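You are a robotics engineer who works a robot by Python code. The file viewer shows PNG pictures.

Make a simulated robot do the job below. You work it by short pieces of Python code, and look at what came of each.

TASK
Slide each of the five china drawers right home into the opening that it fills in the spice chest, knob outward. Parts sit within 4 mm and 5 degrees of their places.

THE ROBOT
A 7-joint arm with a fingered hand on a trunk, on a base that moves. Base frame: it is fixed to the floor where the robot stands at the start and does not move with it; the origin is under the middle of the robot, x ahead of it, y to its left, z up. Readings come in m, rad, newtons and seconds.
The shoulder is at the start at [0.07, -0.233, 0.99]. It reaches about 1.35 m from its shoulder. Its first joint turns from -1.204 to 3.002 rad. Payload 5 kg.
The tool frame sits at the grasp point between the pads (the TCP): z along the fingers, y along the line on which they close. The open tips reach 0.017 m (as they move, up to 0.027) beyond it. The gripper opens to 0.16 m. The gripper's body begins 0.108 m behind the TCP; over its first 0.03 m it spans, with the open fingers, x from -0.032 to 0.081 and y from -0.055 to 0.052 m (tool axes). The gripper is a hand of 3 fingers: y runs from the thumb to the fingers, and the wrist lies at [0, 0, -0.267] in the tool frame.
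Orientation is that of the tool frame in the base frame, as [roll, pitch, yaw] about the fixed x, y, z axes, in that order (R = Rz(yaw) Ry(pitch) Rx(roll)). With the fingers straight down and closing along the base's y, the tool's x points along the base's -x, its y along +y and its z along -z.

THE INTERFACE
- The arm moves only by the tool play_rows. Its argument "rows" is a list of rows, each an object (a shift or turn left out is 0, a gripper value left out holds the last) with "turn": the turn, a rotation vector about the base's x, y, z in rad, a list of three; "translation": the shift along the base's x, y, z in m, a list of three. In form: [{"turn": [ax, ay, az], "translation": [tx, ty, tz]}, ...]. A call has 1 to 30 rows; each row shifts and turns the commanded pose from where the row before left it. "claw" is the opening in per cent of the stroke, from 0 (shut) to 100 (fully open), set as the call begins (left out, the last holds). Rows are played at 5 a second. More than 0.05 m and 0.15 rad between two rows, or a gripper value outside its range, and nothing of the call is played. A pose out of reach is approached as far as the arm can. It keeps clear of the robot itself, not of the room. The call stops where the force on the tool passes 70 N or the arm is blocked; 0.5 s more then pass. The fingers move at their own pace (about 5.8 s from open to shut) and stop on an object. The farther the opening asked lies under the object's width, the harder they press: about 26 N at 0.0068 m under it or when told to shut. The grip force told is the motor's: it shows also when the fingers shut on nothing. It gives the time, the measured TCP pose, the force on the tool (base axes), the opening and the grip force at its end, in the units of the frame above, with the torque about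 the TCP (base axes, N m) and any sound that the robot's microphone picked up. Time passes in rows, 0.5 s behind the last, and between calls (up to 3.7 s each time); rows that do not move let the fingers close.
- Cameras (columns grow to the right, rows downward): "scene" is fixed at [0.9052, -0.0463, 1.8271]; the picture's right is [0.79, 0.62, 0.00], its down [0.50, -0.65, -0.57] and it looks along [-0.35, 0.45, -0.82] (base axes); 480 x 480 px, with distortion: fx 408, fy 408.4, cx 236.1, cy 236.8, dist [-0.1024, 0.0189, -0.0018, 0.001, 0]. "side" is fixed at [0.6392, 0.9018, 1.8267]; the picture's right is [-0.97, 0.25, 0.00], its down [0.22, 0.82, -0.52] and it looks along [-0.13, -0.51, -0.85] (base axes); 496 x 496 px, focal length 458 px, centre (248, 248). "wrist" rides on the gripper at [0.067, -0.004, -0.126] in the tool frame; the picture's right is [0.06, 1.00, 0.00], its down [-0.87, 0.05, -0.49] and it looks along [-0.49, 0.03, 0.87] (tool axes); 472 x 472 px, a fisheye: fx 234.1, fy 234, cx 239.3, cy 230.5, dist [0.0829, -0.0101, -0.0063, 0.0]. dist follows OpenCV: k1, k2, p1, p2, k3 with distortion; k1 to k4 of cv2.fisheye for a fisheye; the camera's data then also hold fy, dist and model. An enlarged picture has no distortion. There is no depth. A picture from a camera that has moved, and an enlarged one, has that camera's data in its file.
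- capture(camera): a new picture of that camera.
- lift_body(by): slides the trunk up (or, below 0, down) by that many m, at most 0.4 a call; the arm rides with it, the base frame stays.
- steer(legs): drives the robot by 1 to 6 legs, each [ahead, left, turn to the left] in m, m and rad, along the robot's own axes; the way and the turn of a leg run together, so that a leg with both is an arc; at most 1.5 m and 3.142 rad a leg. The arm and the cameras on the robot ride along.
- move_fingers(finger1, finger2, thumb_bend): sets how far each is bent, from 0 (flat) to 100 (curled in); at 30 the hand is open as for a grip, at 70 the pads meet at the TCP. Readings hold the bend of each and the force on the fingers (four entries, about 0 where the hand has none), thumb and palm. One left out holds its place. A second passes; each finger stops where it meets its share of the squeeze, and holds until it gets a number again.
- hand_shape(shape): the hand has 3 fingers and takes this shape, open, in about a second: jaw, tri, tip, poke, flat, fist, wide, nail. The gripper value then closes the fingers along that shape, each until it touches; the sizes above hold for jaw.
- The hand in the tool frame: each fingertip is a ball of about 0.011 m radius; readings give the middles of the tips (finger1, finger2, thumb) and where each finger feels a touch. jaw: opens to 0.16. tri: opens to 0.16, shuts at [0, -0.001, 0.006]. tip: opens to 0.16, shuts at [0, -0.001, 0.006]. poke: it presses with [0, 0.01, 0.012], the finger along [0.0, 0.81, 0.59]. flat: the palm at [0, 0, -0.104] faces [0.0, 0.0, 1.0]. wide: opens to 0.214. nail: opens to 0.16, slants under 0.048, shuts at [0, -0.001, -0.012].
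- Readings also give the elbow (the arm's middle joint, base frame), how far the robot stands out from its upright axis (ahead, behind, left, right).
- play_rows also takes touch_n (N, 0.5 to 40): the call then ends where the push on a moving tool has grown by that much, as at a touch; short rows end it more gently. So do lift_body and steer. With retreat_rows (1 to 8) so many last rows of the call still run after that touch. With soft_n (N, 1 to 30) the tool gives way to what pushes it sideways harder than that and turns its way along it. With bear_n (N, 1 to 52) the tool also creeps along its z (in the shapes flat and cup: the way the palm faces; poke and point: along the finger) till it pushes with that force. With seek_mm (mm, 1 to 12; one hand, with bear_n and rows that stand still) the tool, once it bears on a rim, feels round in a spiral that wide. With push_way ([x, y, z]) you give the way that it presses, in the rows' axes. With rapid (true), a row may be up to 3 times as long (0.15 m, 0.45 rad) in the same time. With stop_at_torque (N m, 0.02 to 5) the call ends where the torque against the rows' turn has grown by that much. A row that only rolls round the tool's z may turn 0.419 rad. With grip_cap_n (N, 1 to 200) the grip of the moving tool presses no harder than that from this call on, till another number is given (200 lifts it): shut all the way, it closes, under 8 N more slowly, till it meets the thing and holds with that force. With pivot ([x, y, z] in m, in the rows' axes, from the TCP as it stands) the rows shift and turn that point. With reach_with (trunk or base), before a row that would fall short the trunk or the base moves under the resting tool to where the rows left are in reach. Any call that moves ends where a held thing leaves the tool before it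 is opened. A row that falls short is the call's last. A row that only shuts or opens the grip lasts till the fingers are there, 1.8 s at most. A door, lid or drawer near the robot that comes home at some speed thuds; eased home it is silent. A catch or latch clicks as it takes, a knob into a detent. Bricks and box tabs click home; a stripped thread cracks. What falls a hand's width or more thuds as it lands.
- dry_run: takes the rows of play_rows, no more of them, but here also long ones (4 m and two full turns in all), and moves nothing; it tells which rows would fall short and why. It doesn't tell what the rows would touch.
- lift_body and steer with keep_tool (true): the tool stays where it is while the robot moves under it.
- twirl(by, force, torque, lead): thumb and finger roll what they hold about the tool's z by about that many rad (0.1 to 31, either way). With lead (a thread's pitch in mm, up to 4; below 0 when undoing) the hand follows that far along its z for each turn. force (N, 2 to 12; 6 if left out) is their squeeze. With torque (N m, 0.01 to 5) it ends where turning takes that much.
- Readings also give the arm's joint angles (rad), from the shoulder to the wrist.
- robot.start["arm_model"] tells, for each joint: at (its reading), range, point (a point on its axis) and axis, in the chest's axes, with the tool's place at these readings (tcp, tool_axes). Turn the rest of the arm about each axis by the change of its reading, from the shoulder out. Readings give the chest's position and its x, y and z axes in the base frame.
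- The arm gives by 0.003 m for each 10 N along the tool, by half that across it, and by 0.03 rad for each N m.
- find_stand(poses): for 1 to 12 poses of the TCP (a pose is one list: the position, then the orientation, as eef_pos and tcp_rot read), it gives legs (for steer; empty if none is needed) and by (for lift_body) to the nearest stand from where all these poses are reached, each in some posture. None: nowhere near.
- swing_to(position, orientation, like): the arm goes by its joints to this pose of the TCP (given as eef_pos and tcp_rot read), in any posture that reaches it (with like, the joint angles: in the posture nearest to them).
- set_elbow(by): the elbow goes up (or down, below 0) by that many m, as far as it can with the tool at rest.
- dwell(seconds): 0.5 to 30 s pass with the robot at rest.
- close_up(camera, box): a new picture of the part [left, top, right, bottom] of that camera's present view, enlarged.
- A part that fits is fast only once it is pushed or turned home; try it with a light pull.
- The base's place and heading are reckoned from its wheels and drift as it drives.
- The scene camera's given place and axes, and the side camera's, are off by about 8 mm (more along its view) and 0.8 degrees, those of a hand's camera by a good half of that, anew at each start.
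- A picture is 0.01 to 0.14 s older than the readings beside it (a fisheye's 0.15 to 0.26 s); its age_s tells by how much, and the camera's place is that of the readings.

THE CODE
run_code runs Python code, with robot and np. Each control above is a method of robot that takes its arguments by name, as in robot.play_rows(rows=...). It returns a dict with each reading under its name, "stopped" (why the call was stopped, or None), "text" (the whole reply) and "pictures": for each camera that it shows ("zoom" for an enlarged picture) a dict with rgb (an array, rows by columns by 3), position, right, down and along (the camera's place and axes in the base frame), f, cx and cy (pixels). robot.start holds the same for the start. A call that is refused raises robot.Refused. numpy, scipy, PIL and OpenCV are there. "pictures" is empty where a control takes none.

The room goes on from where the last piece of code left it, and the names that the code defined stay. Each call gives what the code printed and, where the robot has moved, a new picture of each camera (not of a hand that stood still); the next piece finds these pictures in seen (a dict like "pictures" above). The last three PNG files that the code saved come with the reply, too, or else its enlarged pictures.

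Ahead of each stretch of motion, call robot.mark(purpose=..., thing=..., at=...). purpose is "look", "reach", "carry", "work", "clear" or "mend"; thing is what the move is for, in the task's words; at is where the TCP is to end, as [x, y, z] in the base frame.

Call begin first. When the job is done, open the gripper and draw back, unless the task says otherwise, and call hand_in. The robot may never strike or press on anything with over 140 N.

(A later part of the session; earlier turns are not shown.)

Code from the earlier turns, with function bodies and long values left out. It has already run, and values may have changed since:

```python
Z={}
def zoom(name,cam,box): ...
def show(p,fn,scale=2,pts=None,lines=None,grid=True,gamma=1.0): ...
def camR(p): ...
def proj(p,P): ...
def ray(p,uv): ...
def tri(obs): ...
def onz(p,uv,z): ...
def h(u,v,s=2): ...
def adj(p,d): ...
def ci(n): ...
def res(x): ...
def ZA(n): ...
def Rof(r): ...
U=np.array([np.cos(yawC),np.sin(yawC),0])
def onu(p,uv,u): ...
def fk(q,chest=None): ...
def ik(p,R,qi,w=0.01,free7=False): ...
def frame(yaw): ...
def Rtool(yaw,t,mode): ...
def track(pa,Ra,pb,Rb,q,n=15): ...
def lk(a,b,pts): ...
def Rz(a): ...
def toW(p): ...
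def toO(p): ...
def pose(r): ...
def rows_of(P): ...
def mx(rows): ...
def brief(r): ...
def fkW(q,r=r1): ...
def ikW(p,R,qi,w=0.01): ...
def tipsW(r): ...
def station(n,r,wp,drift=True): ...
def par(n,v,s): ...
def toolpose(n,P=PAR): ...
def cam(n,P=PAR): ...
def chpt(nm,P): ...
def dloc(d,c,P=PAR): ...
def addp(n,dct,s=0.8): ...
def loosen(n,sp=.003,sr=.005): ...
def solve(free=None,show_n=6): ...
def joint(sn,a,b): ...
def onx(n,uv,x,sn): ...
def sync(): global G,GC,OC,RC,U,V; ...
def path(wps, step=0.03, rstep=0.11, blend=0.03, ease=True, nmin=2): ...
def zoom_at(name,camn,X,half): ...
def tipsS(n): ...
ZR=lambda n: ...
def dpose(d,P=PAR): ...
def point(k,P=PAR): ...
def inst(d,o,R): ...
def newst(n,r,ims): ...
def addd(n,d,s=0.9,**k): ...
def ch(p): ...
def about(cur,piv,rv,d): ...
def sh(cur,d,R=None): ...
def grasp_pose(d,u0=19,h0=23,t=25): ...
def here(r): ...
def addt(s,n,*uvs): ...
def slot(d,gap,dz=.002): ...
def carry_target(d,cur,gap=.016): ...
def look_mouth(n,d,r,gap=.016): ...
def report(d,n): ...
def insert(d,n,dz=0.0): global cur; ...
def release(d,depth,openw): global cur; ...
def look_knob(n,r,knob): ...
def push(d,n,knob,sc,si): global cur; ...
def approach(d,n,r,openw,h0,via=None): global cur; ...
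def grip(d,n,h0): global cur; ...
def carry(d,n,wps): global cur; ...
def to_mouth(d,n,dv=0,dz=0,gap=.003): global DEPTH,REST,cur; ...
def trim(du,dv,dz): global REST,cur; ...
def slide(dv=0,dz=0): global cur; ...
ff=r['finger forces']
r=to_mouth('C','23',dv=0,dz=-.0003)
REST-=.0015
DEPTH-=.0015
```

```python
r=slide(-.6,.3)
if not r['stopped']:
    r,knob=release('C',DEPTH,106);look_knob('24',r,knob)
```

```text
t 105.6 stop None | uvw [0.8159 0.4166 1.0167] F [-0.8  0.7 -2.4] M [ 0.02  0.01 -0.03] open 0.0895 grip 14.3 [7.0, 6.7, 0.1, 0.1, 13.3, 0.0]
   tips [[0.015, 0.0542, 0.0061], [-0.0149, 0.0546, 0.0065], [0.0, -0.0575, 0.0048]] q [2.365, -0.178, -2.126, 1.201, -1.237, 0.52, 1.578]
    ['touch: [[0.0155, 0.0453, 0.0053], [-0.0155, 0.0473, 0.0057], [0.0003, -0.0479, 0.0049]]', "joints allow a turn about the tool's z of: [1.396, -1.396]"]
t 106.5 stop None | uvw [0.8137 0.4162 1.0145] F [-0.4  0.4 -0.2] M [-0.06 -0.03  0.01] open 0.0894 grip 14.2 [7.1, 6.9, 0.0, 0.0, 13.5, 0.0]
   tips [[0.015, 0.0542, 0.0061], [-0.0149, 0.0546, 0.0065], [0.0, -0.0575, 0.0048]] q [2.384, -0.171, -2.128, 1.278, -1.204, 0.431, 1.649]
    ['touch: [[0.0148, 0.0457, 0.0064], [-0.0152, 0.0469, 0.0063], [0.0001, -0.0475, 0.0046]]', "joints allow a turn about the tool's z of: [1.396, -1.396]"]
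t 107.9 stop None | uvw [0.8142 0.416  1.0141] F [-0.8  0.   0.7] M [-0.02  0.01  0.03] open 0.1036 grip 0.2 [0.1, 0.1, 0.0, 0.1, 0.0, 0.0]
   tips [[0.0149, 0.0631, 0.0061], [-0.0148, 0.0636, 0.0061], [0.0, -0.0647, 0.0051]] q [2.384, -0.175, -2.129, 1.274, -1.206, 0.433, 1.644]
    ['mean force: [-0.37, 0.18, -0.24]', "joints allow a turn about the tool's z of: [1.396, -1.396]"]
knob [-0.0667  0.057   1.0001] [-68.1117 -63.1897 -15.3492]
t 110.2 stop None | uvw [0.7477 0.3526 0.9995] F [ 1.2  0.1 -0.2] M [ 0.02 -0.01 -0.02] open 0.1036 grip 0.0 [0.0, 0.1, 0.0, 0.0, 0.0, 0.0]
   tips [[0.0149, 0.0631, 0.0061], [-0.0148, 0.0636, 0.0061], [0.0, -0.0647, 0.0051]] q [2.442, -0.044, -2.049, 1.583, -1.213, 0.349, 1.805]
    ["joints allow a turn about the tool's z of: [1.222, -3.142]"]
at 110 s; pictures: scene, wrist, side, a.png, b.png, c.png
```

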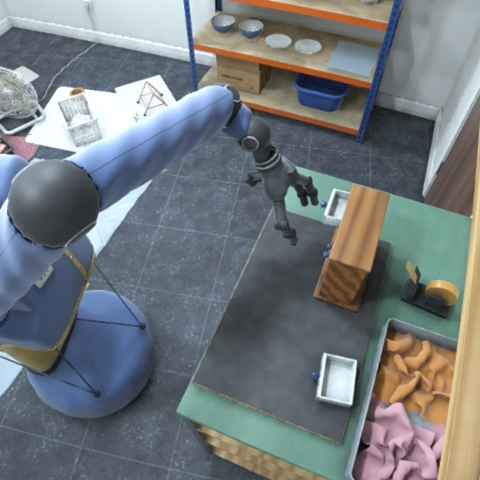

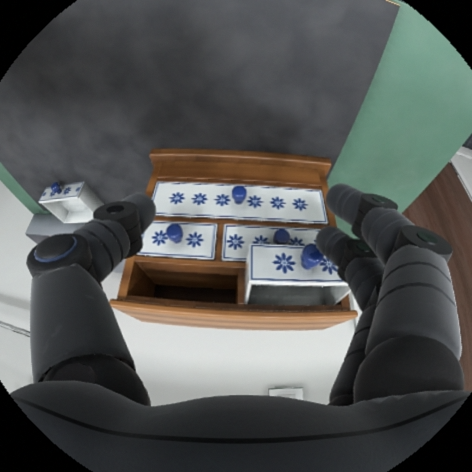

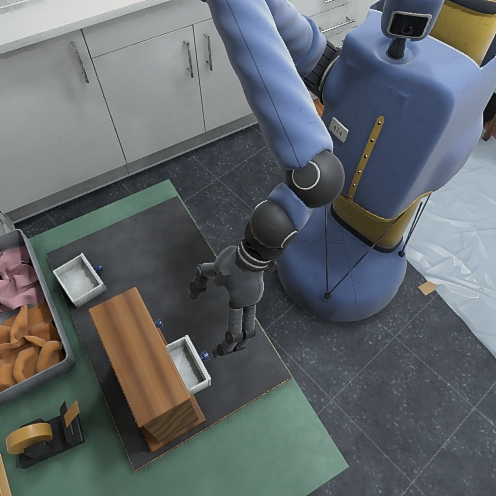

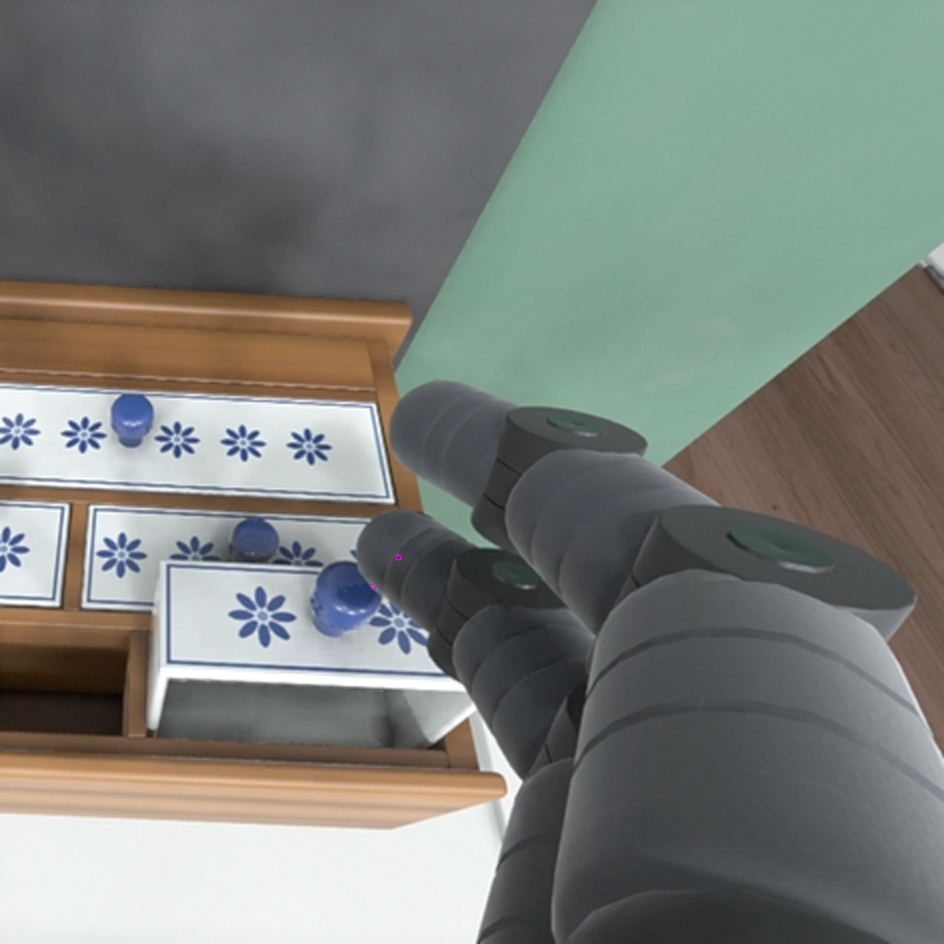

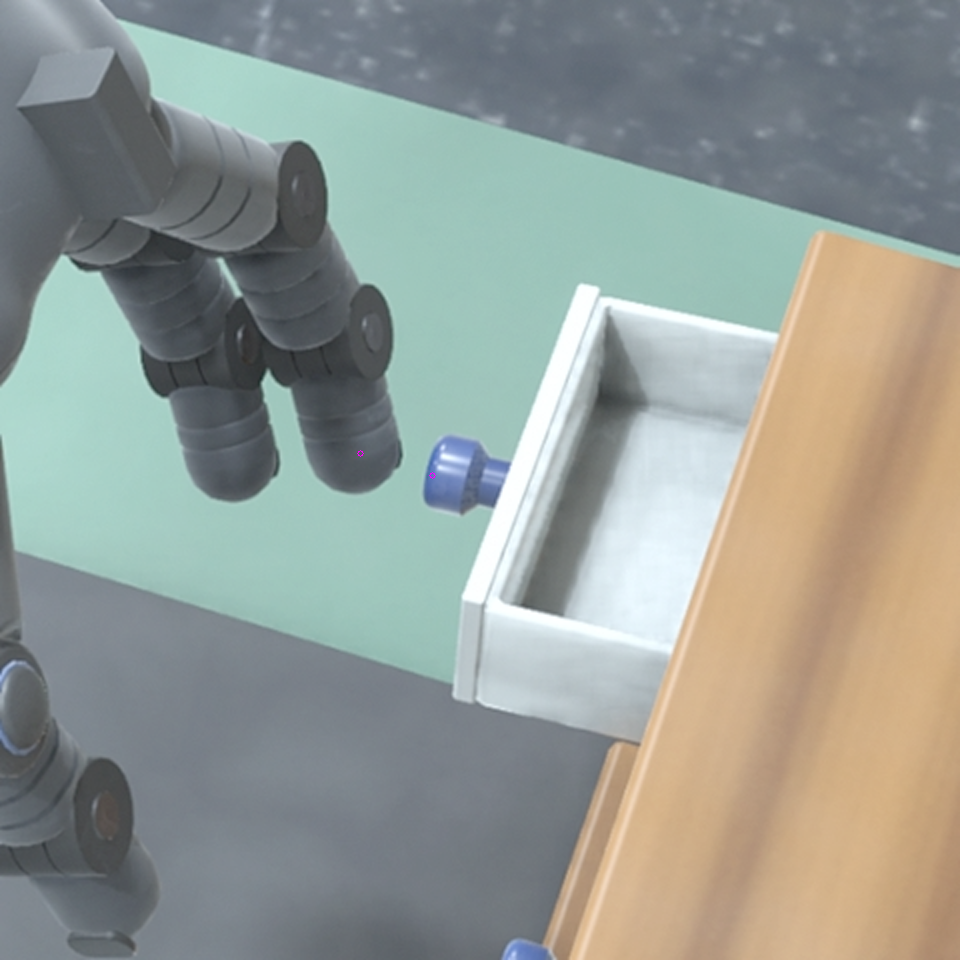

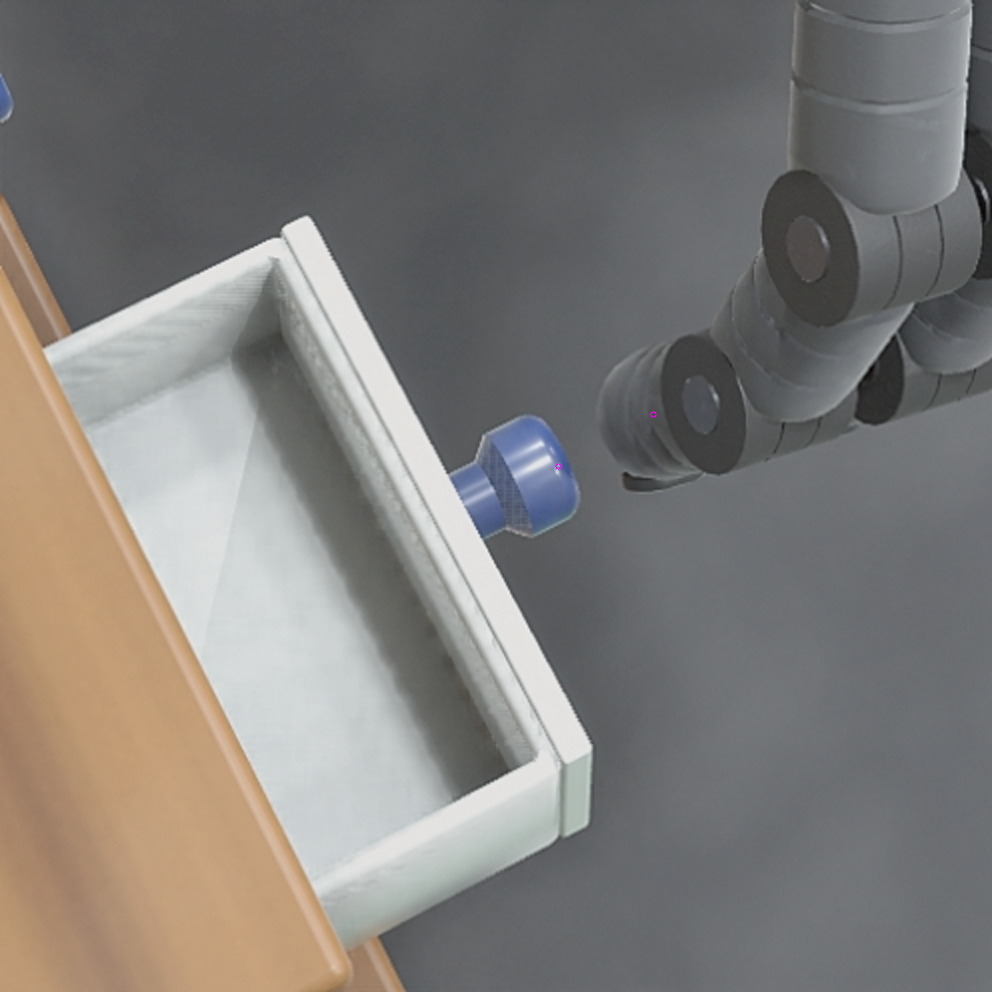

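```python
r=push('C','24',knob-.0016*U,(353,447),(659,411))
```

```text
finger to knob [16.1716 -0.3357 -0.9862] [np.float64(0.00041592668585610753), np.float64(0.0004159266858558124)]
t 113.1 stop None | uvw [0.7969 0.3537 1.0044] F [-0.1  0.3  0.9] M [ 0.02 -0.01  0.01] open 0.1058 grip 0.0 [0.0, 0.7, 0.0, 0.0, 0.1, 0.0]
   tips [[0.0149, 0.0631, 0.0061], [-0.0148, 0.0642, 0.0062], [0.0, -0.0647, 0.0051]] q [2.416, -0.052, -2.101, 1.477, -1.197, 0.365, 1.712]
    ['touch: [-, [-0.0243, 0.0641, 0.0111], -]', "joints allow a turn about the tool's z of: [1.396, -2.793]"]
t 115.1 stop stopped in row 8: the force on the tool changed by as much as was asked; the commanded pose now lies on the row's line, as far along as the tool got | uvw [0.8022 0.3529 1.0047] F [-2.6 -0.1  0.3] M [ 0.11 -0.02  0.15] open 0.1067 grip 0.0 [0.0, 2.9, 0.0, 0.0, 0.0, 0.0]
   tips [[0.0149, 0.0631, 0.0061], [-0.0147, 0.0629, 0.0073], [0.0, -0.0647, 0.0051]] q [2.41, -0.051, -2.103, 1.47, -1.196, 0.361, 1.7]
    ['touch: [-, [-0.0228, 0.0649, 0.0103], -]', "joints allow a turn about the tool's z of: [1.396, -2.793]", "stopped in row 8: the force on the tool changed by as much as was asked; the commanded pose now lies on the row's line, as far along as the tool got"]
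at 115 s; pictures: scene, wrist, side, a.png, b.png
```

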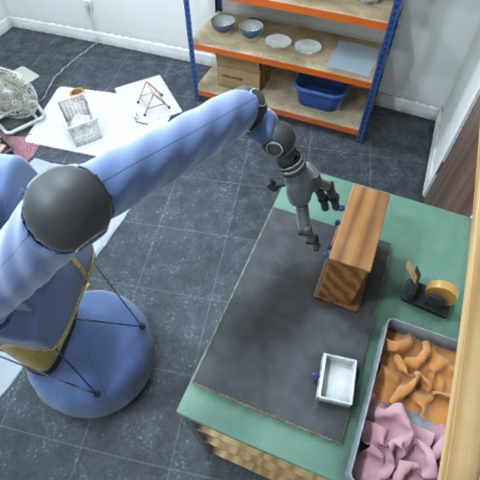

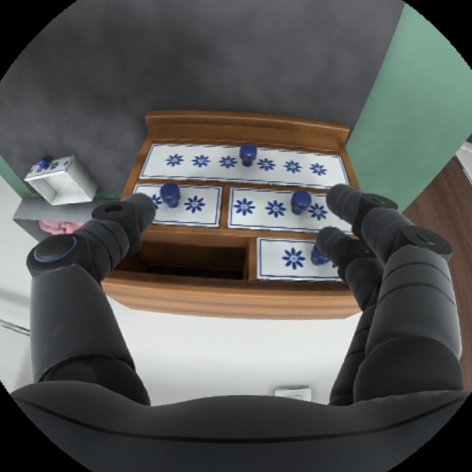

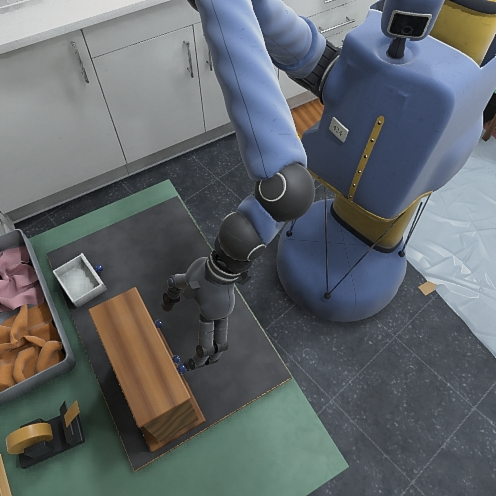

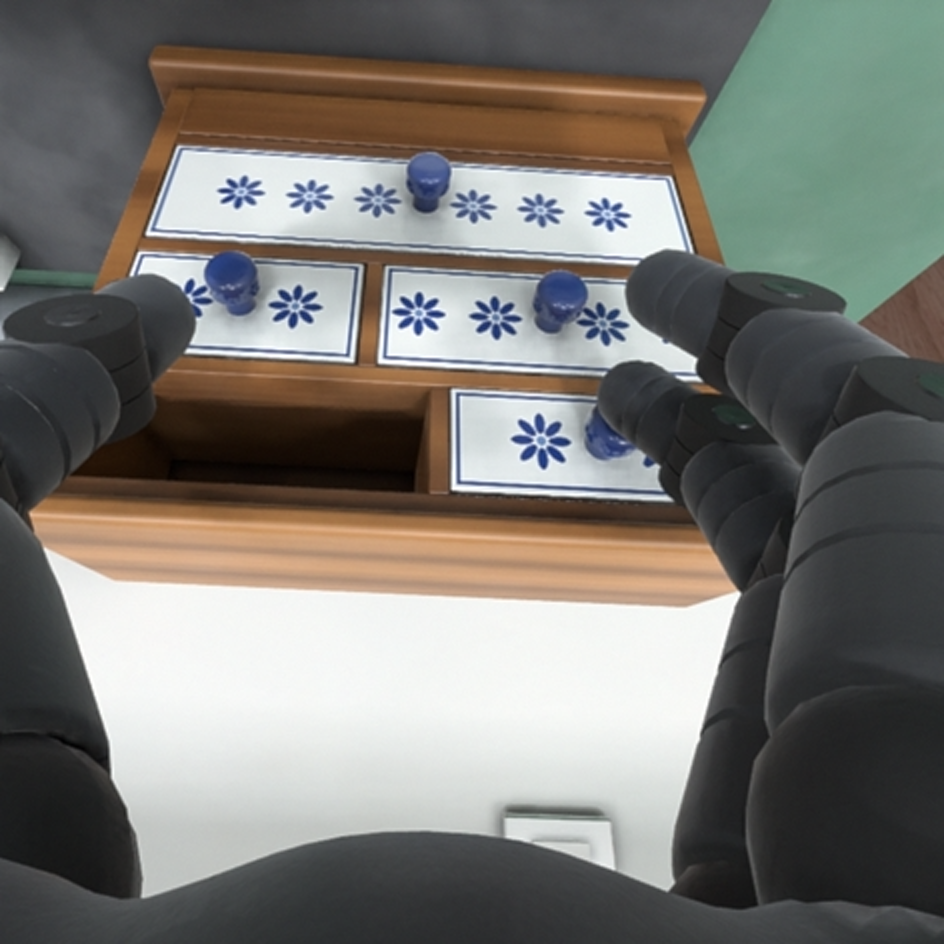

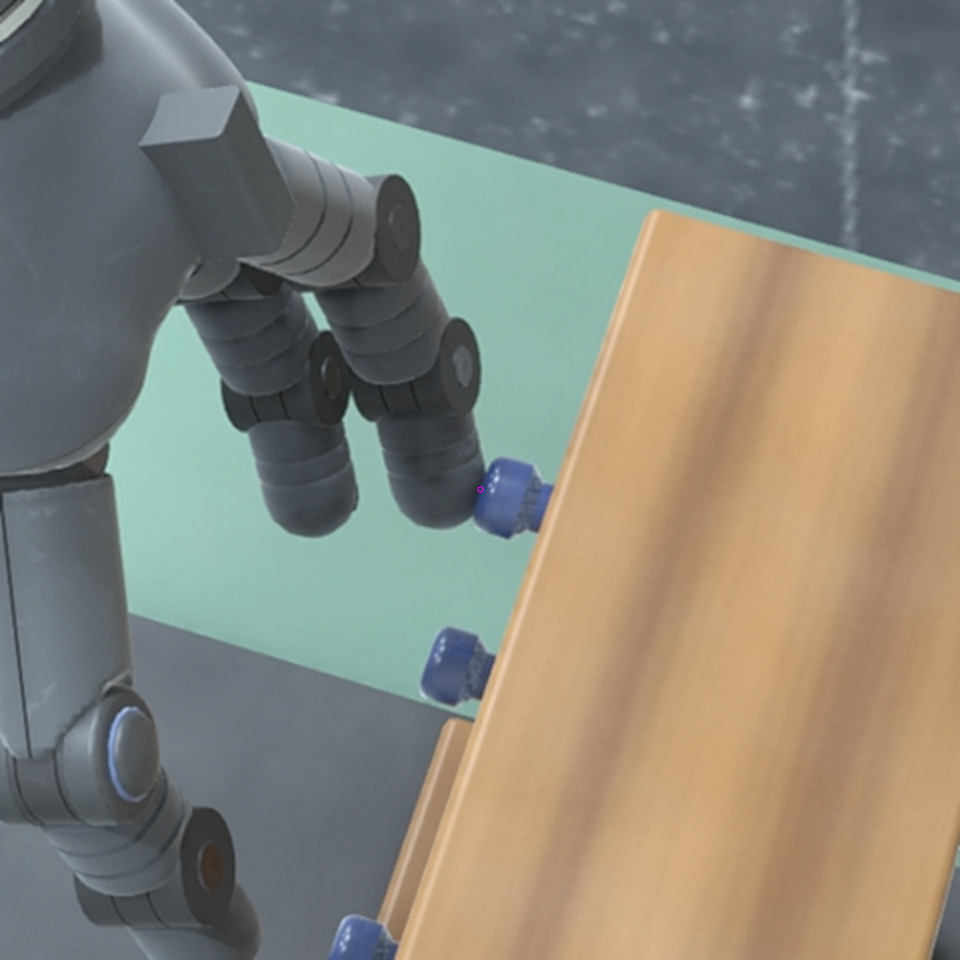

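```python
r=approach('D','25',r,125,20.5,via=[[-135,62,52],[-30,3,18]])
```

```text
(18, np.float64(0.02686406756122362), np.float64(0.019774169472162872))
t 119.2 stop None | uvw [0.9076 0.0376 0.9053] F [-0.2  0.3 -0.7] M [ 0.02 -0.01 -0.01] open 0.1263 grip 0.0 [0.1, 0.1, 0.0, 0.0, 0.0, 0.0]
   tips [[0.015, 0.0731, 0.0069], [-0.0144, 0.0745, 0.0062], [-0.0002, -0.0745, 0.0054]] q [2.334, 0.511, -2.208, 1.756, -1.105, 0.182, 1.286]
    ["joints allow a turn about the tool's z of: [1.745, -4.363]"]
at 119 s; pictures: scene, wrist, side, a.png, b.png, c.png
```

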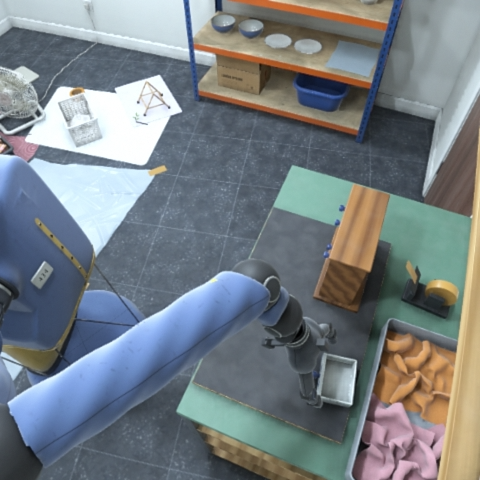

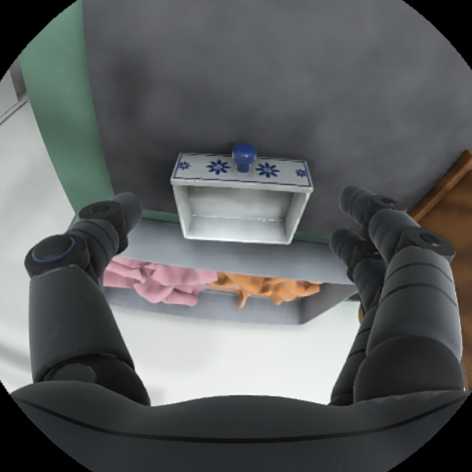

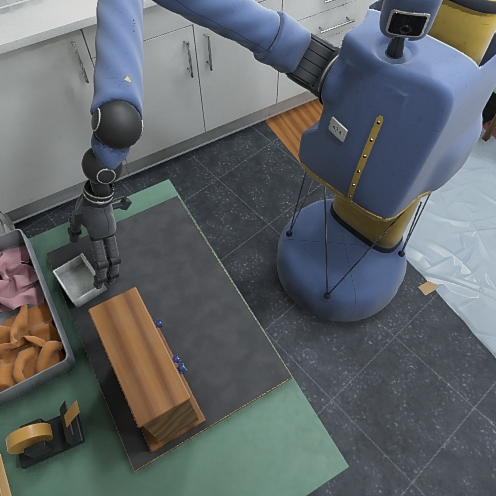

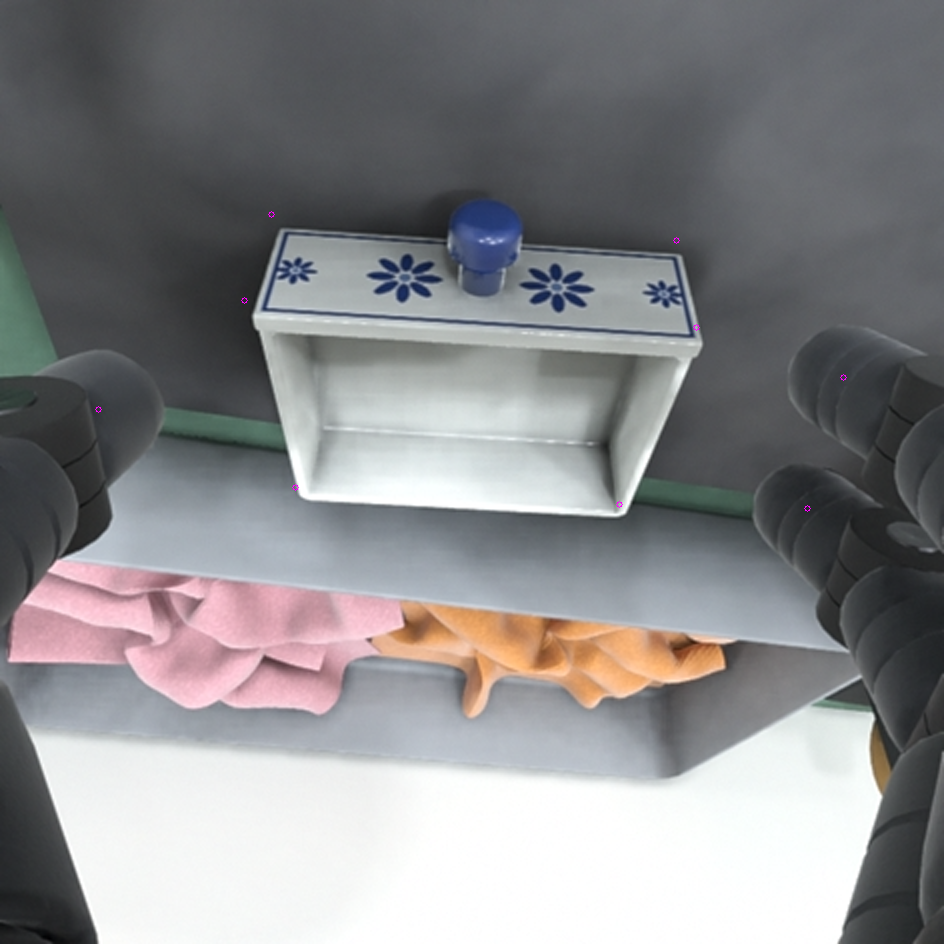

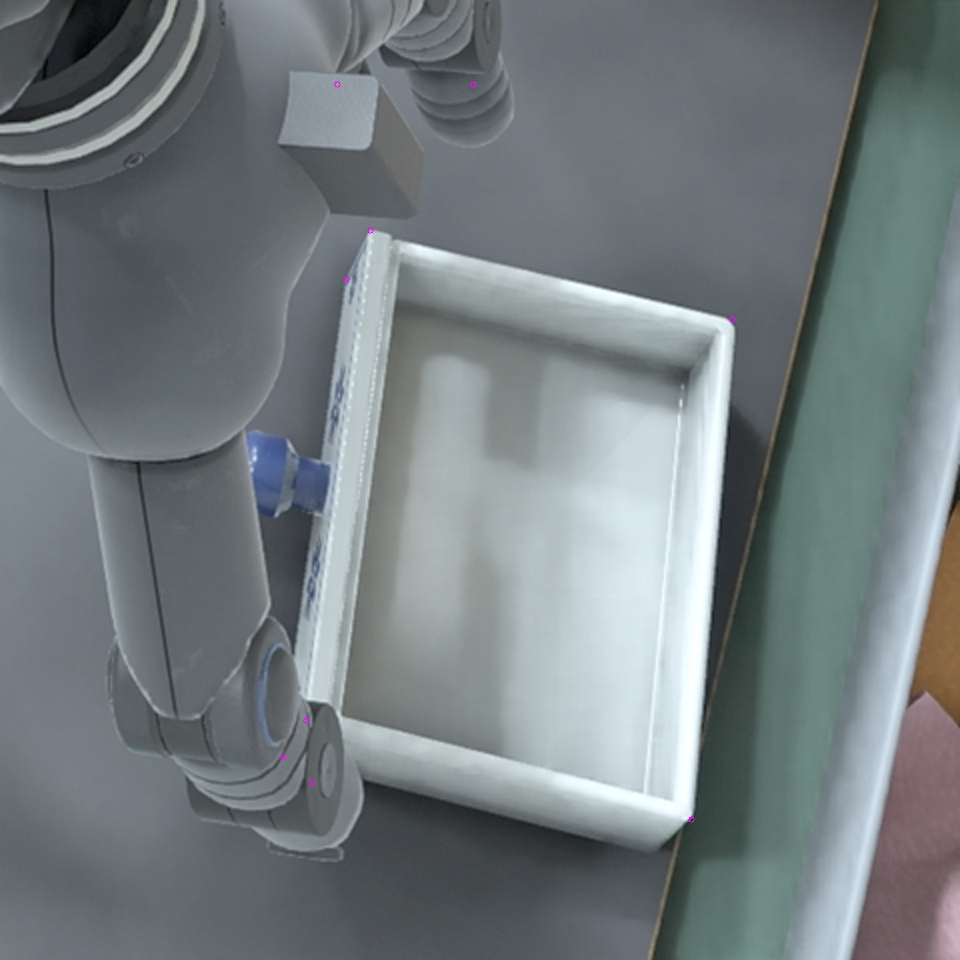

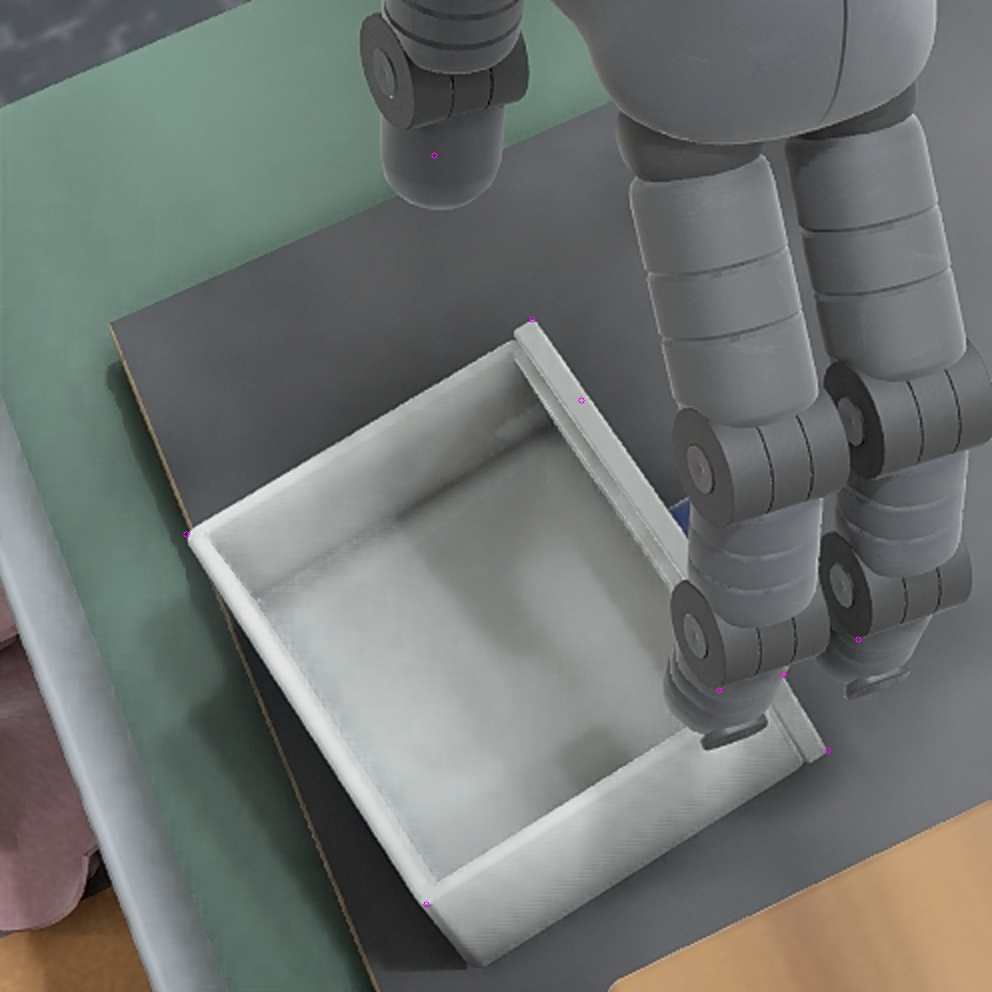

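```python
par('flD',[-.019,.019],.003)
addd('w25','D',FR=(252,316),FL=(703,342),FRb=(279,227),FLb=(682,253),BR=(300,499),BL=(626,517));addd('w25','D',.5,f0=(404,278),f1=(557,287))
addt('25','sc25',None,(465,98),(302,793));addt('25','si25',(862,634),(717,683),(441,152))
r=grip('D','25',20.5)
ff=r['finger forces']
if min(ff[0],ff[1])>4 and ff[4]>9:
    r=carry('D','26',lambda c,t:[sh(c,[-15,0,50]),sh(c,[-195,70,150],t[1]),sh(t,[-25,-40,0])])
```

```text
rms 0.83 [(('chD_tr', 'w20'), -3.7), (('B@16_FL', 'w16'), 3.5)]
[ 0.0004 -0.0025 -0.0039 -0.0028  0.0082 -0.0014] [-0.0192  0.0189]
[ 0.0198  0.0049 -0.0458] [ 0.007  -0.0115  0.0031]
t 120.9 stop None | uvw [0.9286 0.0425 0.859 ] F [0.2 0.  0.7] M [-0.01 -0.03  0.01] open 0.1263 grip 0.0 [0.0, 0.0, 0.1, 0.0, 0.0, 0.0]
   tips [[0.015, 0.0731, 0.0069], [-0.0144, 0.0745, 0.0062], [-0.0002, -0.0745, 0.0054]] q [2.239, 0.525, -2.173, 1.735, -1.101, 0.096, 1.271]
    ["joints allow a turn about the tool's z of: [1.745, -4.363]"]
t 123.0 stop None | uvw [0.9286 0.0428 0.8585] F [0.7 1.1 0.3] M [-0.   -0.01  0.08] open 0.098 grip 14.1 [6.5, 7.4, 0.0, 0.0, 13.2, 0.0]
   tips [[0.015, 0.0587, 0.0062], [-0.0152, 0.0593, 0.0061], [0.0, -0.0637, 0.0054]] q [2.239, 0.525, -2.173, 1.735, -1.1, 0.094, 1.269]
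    ['mean force: [0.12, 0.33, 0.01]', 'touch: [[0.0147, 0.0508, 0.0062], [-0.0148, 0.0507, 0.0063], [-0.0001, -0.0556, 0.0052]]', "joints allow a turn about the tool's z of: [1.745, -4.363]"]
(20, np.float64(0.025859668745255932), np.float64(0.017928624069885525))
t 127.4 stop None | uvw [0.769  0.311  1.0196] F [-0.3 -0.2 -2.2] M [-0.02  0.04  0.05] open 0.0982 grip 13.7 [6.2, 7.4, 0.1, 0.1, 13.7, 0.0]
   tips [[0.015, 0.0587, 0.0062], [-0.0152, 0.0593, 0.0061], [0.0, -0.0637, 0.0054]] q [2.449, 0.033, -2.07, 1.56, -1.211, 0.438, 1.703]
    ['touch: [[0.0152, 0.0508, 0.0069], [-0.0151, 0.0516, 0.0059], [-0.0002, -0.0562, 0.0029]]', "joints allow a turn about the tool's z of: [1.396, -4.887]"]
at 127 s; pictures: scene, wrist, side, a.png, b.png, c.png
```

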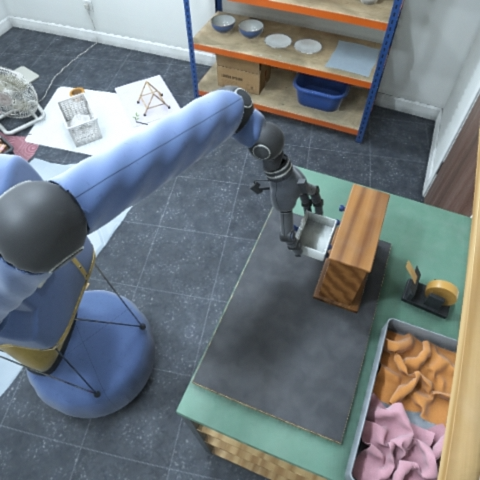

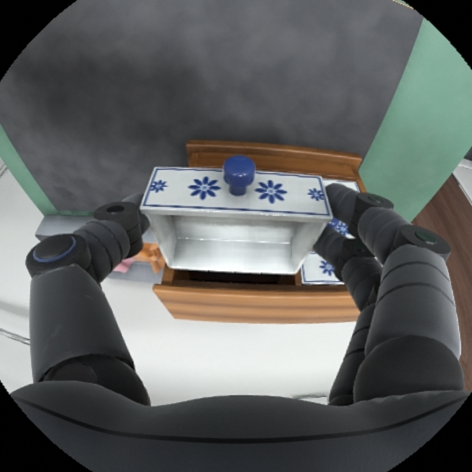

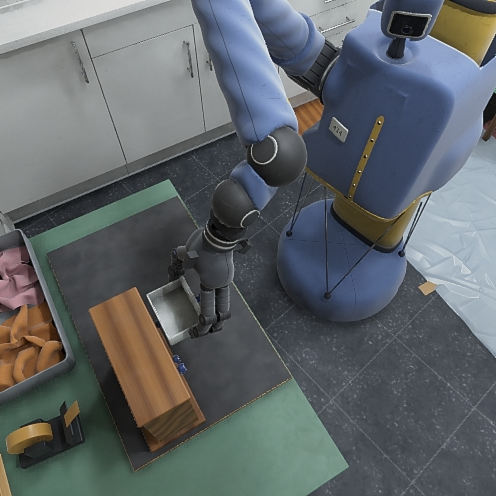

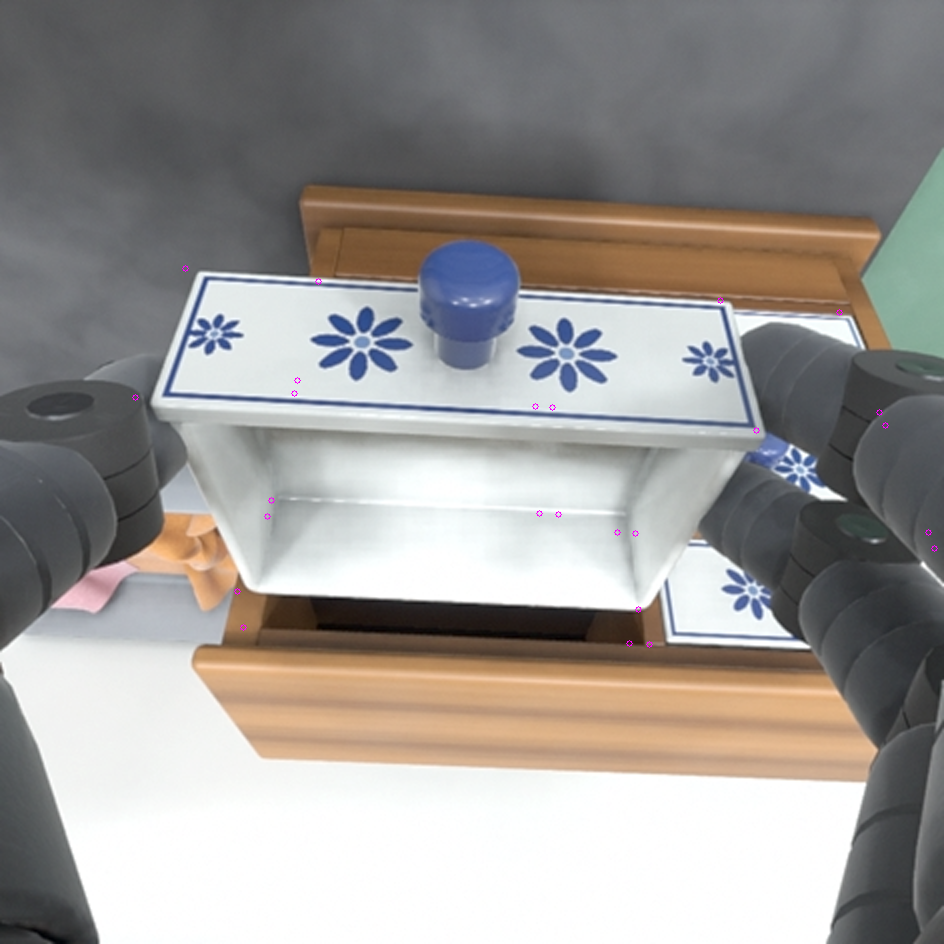

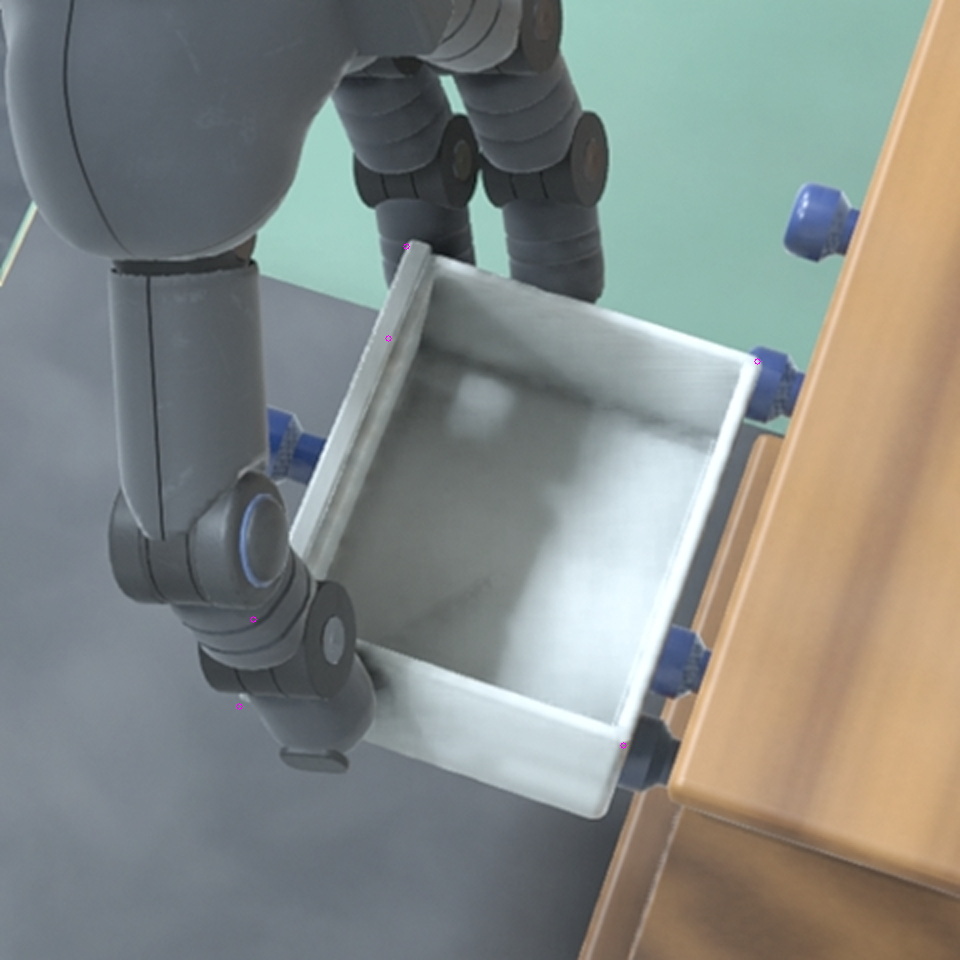

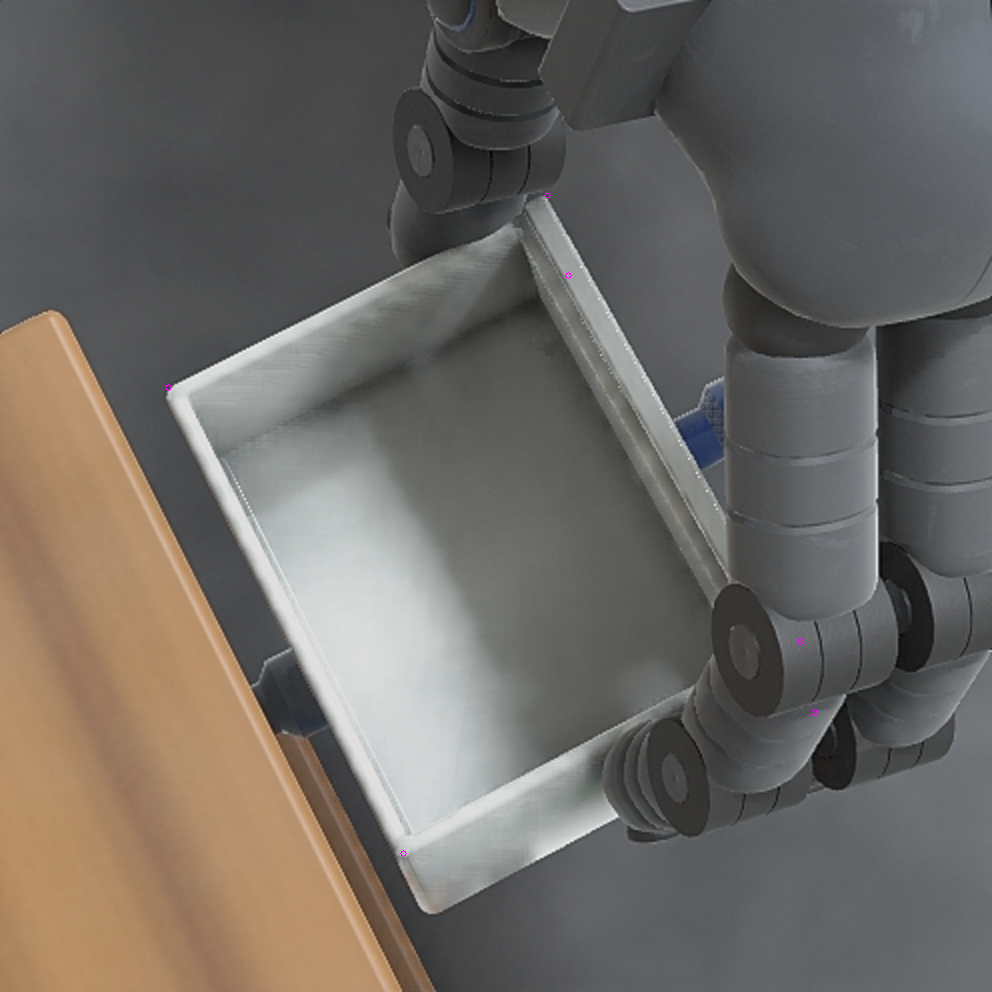

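```python
addd('w26','D@26',FR=(151,402),FL=(765,435),FRb=(198,271),FLb=(730,302),BR=(247,592),BL=(649,610));addd('w26','D@26',.5,f0=(362,343),f1=(567,354))
addp('w26',dict(chD_tr=(261,628),chD_tl=(643,644),chC_tr=(664,645),chA_bl=(853,313)))
addd('sc26','D@26',1.3,FL=(412,238),BL=(761,358),BR=(627,738),FRb=(242,700));addd('si26','D@26',1.3,FR=(545,195),BR=(165,392),BL=(400,851))
report('D','26')
o_,R_=dpose('D@26')
if np.linalg.norm(o_-slot('D',.016))<.004:
    r=to_mouth('D','26',dv=0,dz=0);REST-=.0015;DEPTH-=.0015
```

```text
rms 0.84 [(('chD_tr', 'w20'), -3.7), (('B@16_FL', 'w16'), 3.5), (('3', 1, 'si3'), -3.4)]
S [ 0.0023 -0.0026 -0.0017 -0.007   0.0008 -0.0112] rpy [ 0.0002  0.0021 -0.0008]
chD_bl [0.     0.0033 0.9903]
chD_tr [ 0.     -0.105   1.0267]
D@26_BL [-0.0155  0.002   1.024 ]
D@26_BR [-0.0155 -0.104   1.024 ]
D@26_BLb [-0.0155  0.002   0.9929]
D@26_BRb [-0.0156 -0.104   0.9929]
D@26_FLb [-0.095   0.0023  0.9931]
D@26_FRb [-0.095  -0.1041  0.993 ]
tips [[-0.089   0.0098  1.0065]
 [-0.062   0.0101  1.0195]
 [-0.0772 -0.1127  1.0144]]
res [('D@26_FL', 'w26', [1.8, -0.7]), ('D@26_BR', 'w26', [1.6, 0.6]), ('chD_tr', 'w26', [-2.5, -0.9]), ('D@26_FL', 'sc26', [-1.7, 3.4]), ('D@26_BR', 'sc26', [-0.7, 3.6]), ('D@26_FRb', 'sc26', [-0.6, 2.3]), ('D@26_BR', 'si26', [-0.1, -2.6])]
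corr [0.0155 0.0001 0.0001] [-0.0001 -0.0017  0.0006] rest 0.0364334813418621 depth 0.0334334813418621
t 128.3 stop None | uvw [0.7803 0.3107 1.0182] F [-1.  -0.1 -2.1] M [0.01 0.04 0.01] open 0.0982 grip 14.0 [6.3, 7.3, 0.1, 0.0, 13.5, 0.0]
   tips [[0.015, 0.0587, 0.0062], [-0.0152, 0.0593, 0.0061], [0.0, -0.0637, 0.0054]] q [2.44, 0.033, -2.079, 1.538, -1.21, 0.436, 1.682]
    ['touch: [[0.0147, 0.051, 0.0067], [-0.0146, 0.0513, 0.0059], [0.0003, -0.056, 0.0028]]', "joints allow a turn about the tool's z of: [1.396, -4.887]"]
at 128 s; pictures: scene, wrist, side, a.png
```

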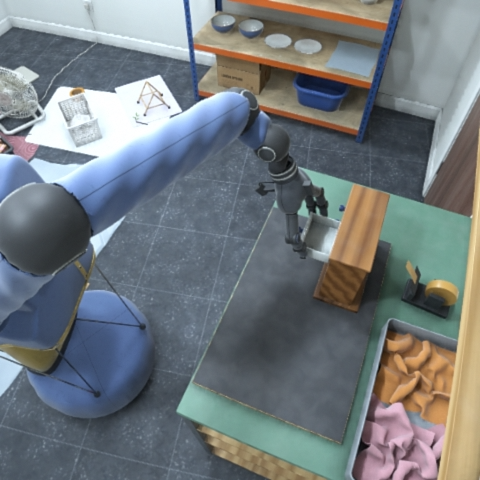

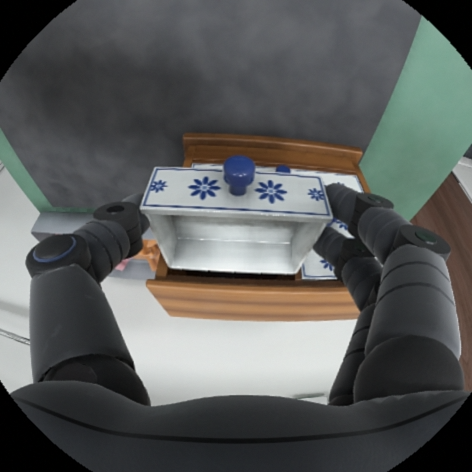

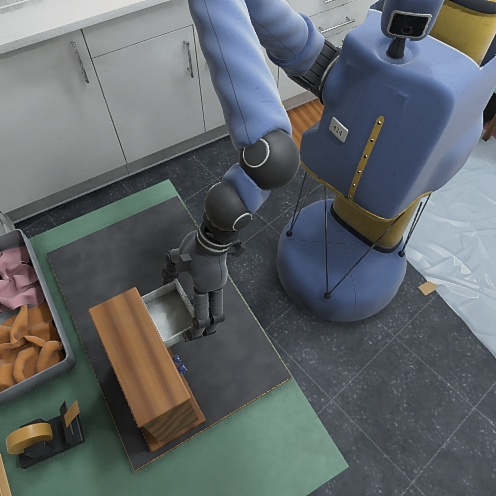

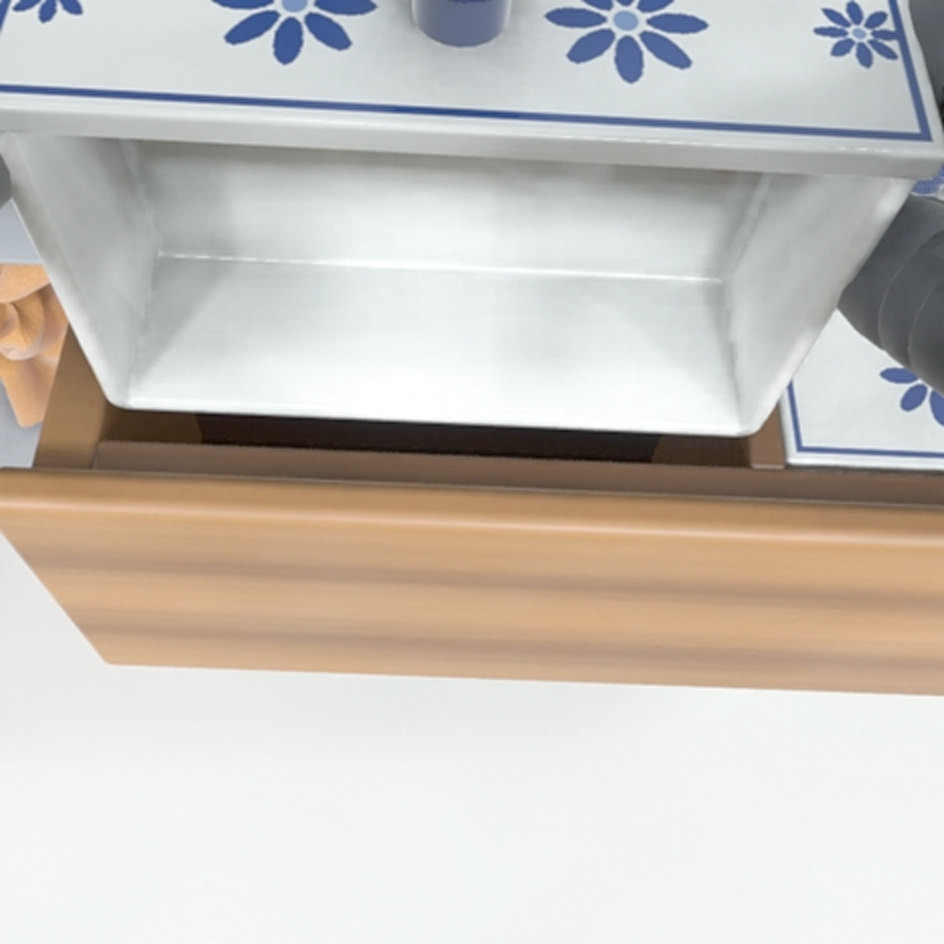

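```python
REST+=.0007
r=slide(-.8,1.4)
if not r['stopped']:
    r,knob=release('D',DEPTH,117);look_knob('27',r,knob)
else:
    zoom('wm','wrist',[155,190,325,360]);show(Z['wm'],'a.png',gamma=.7)
```

```text
t 130.6 stop None | uvw [0.8168 0.3102 1.02  ] F [ 0.  -0.7 -1.1] M [0.03 0.06 0.  ] open 0.0982 grip 14.1 [6.3, 7.4, 0.0, 0.0, 13.7, 0.1]
   tips [[0.015, 0.0587, 0.0062], [-0.0152, 0.0593, 0.0061], [0.0, -0.0637, 0.0054]] q [2.421, 0.023, -2.117, 1.464, -1.196, 0.447, 1.623]
    ['touch: [[0.0148, 0.051, 0.0068], [-0.0152, 0.0515, 0.0063], [0.0003, -0.056, 0.0027]]', "joints allow a turn about the tool's z of: [1.396, -4.887]"]
t 131.7 stop None | uvw [0.8158 0.3106 1.0169] F [-0.4  0.5 -2.5] M [ 0.01  0.07 -0.01] open 0.0982 grip 13.9 [6.3, 7.3, 0.0, 0.0, 13.7, 0.0]
   tips [[0.015, 0.0587, 0.0062], [-0.0152, 0.0593, 0.0061], [0.0, -0.0637, 0.0054]] q [2.431, 0.024, -2.114, 1.529, -1.182, 0.347, 1.682]
    ['touch: [[0.015, 0.0511, 0.0056], [-0.0157, 0.0514, 0.0059], [-0.0005, -0.0565, 0.0033]]', "joints allow a turn about the tool's z of: [1.396, -4.887]"]
t 133.0 stop None | uvw [0.816  0.3102 1.0166] F [0.6 1.  0.5] M [-0.05  0.02 -0.01] open 0.1156 grip 0.2 [0.0, 0.0, 0.1, 0.0, 0.1, 0.0]
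   tips [[0.0154, 0.0693, 0.0061], [-0.0153, 0.0689, 0.0056], [0.0005, -0.0712, 0.0057]] q [2.431, 0.024, -2.114, 1.529, -1.182, 0.346, 1.682]
    ['mean force: [-0.13, -0.01, -0.76]', "joints allow a turn about the tool's z of: [1.396, -4.887]"]
knob [-0.0668 -0.0509  1.    ] [-68.6946 -69.8728 -18.3615]
t 135.7 stop None | uvw [0.7474 0.2401 0.9977] F [-1.1  0.5  0.2] M [0.   0.   0.02] open 0.1156 grip 0.0 [0.1, 0.1, 0.0, 0.0, 0.0, 0.1]
   tips [[0.0154, 0.0693, 0.0061], [-0.0153, 0.0689, 0.0056], [0.0005, -0.0712, 0.0057]] q [2.492, 0.148, -2.073, 1.812, -1.185, 0.288, 1.822]
    ["joints allow a turn about the tool's z of: [1.222, -5.061]"]
at 136 s; pictures: scene, wrist, side, a.png, b.png, c.png
```

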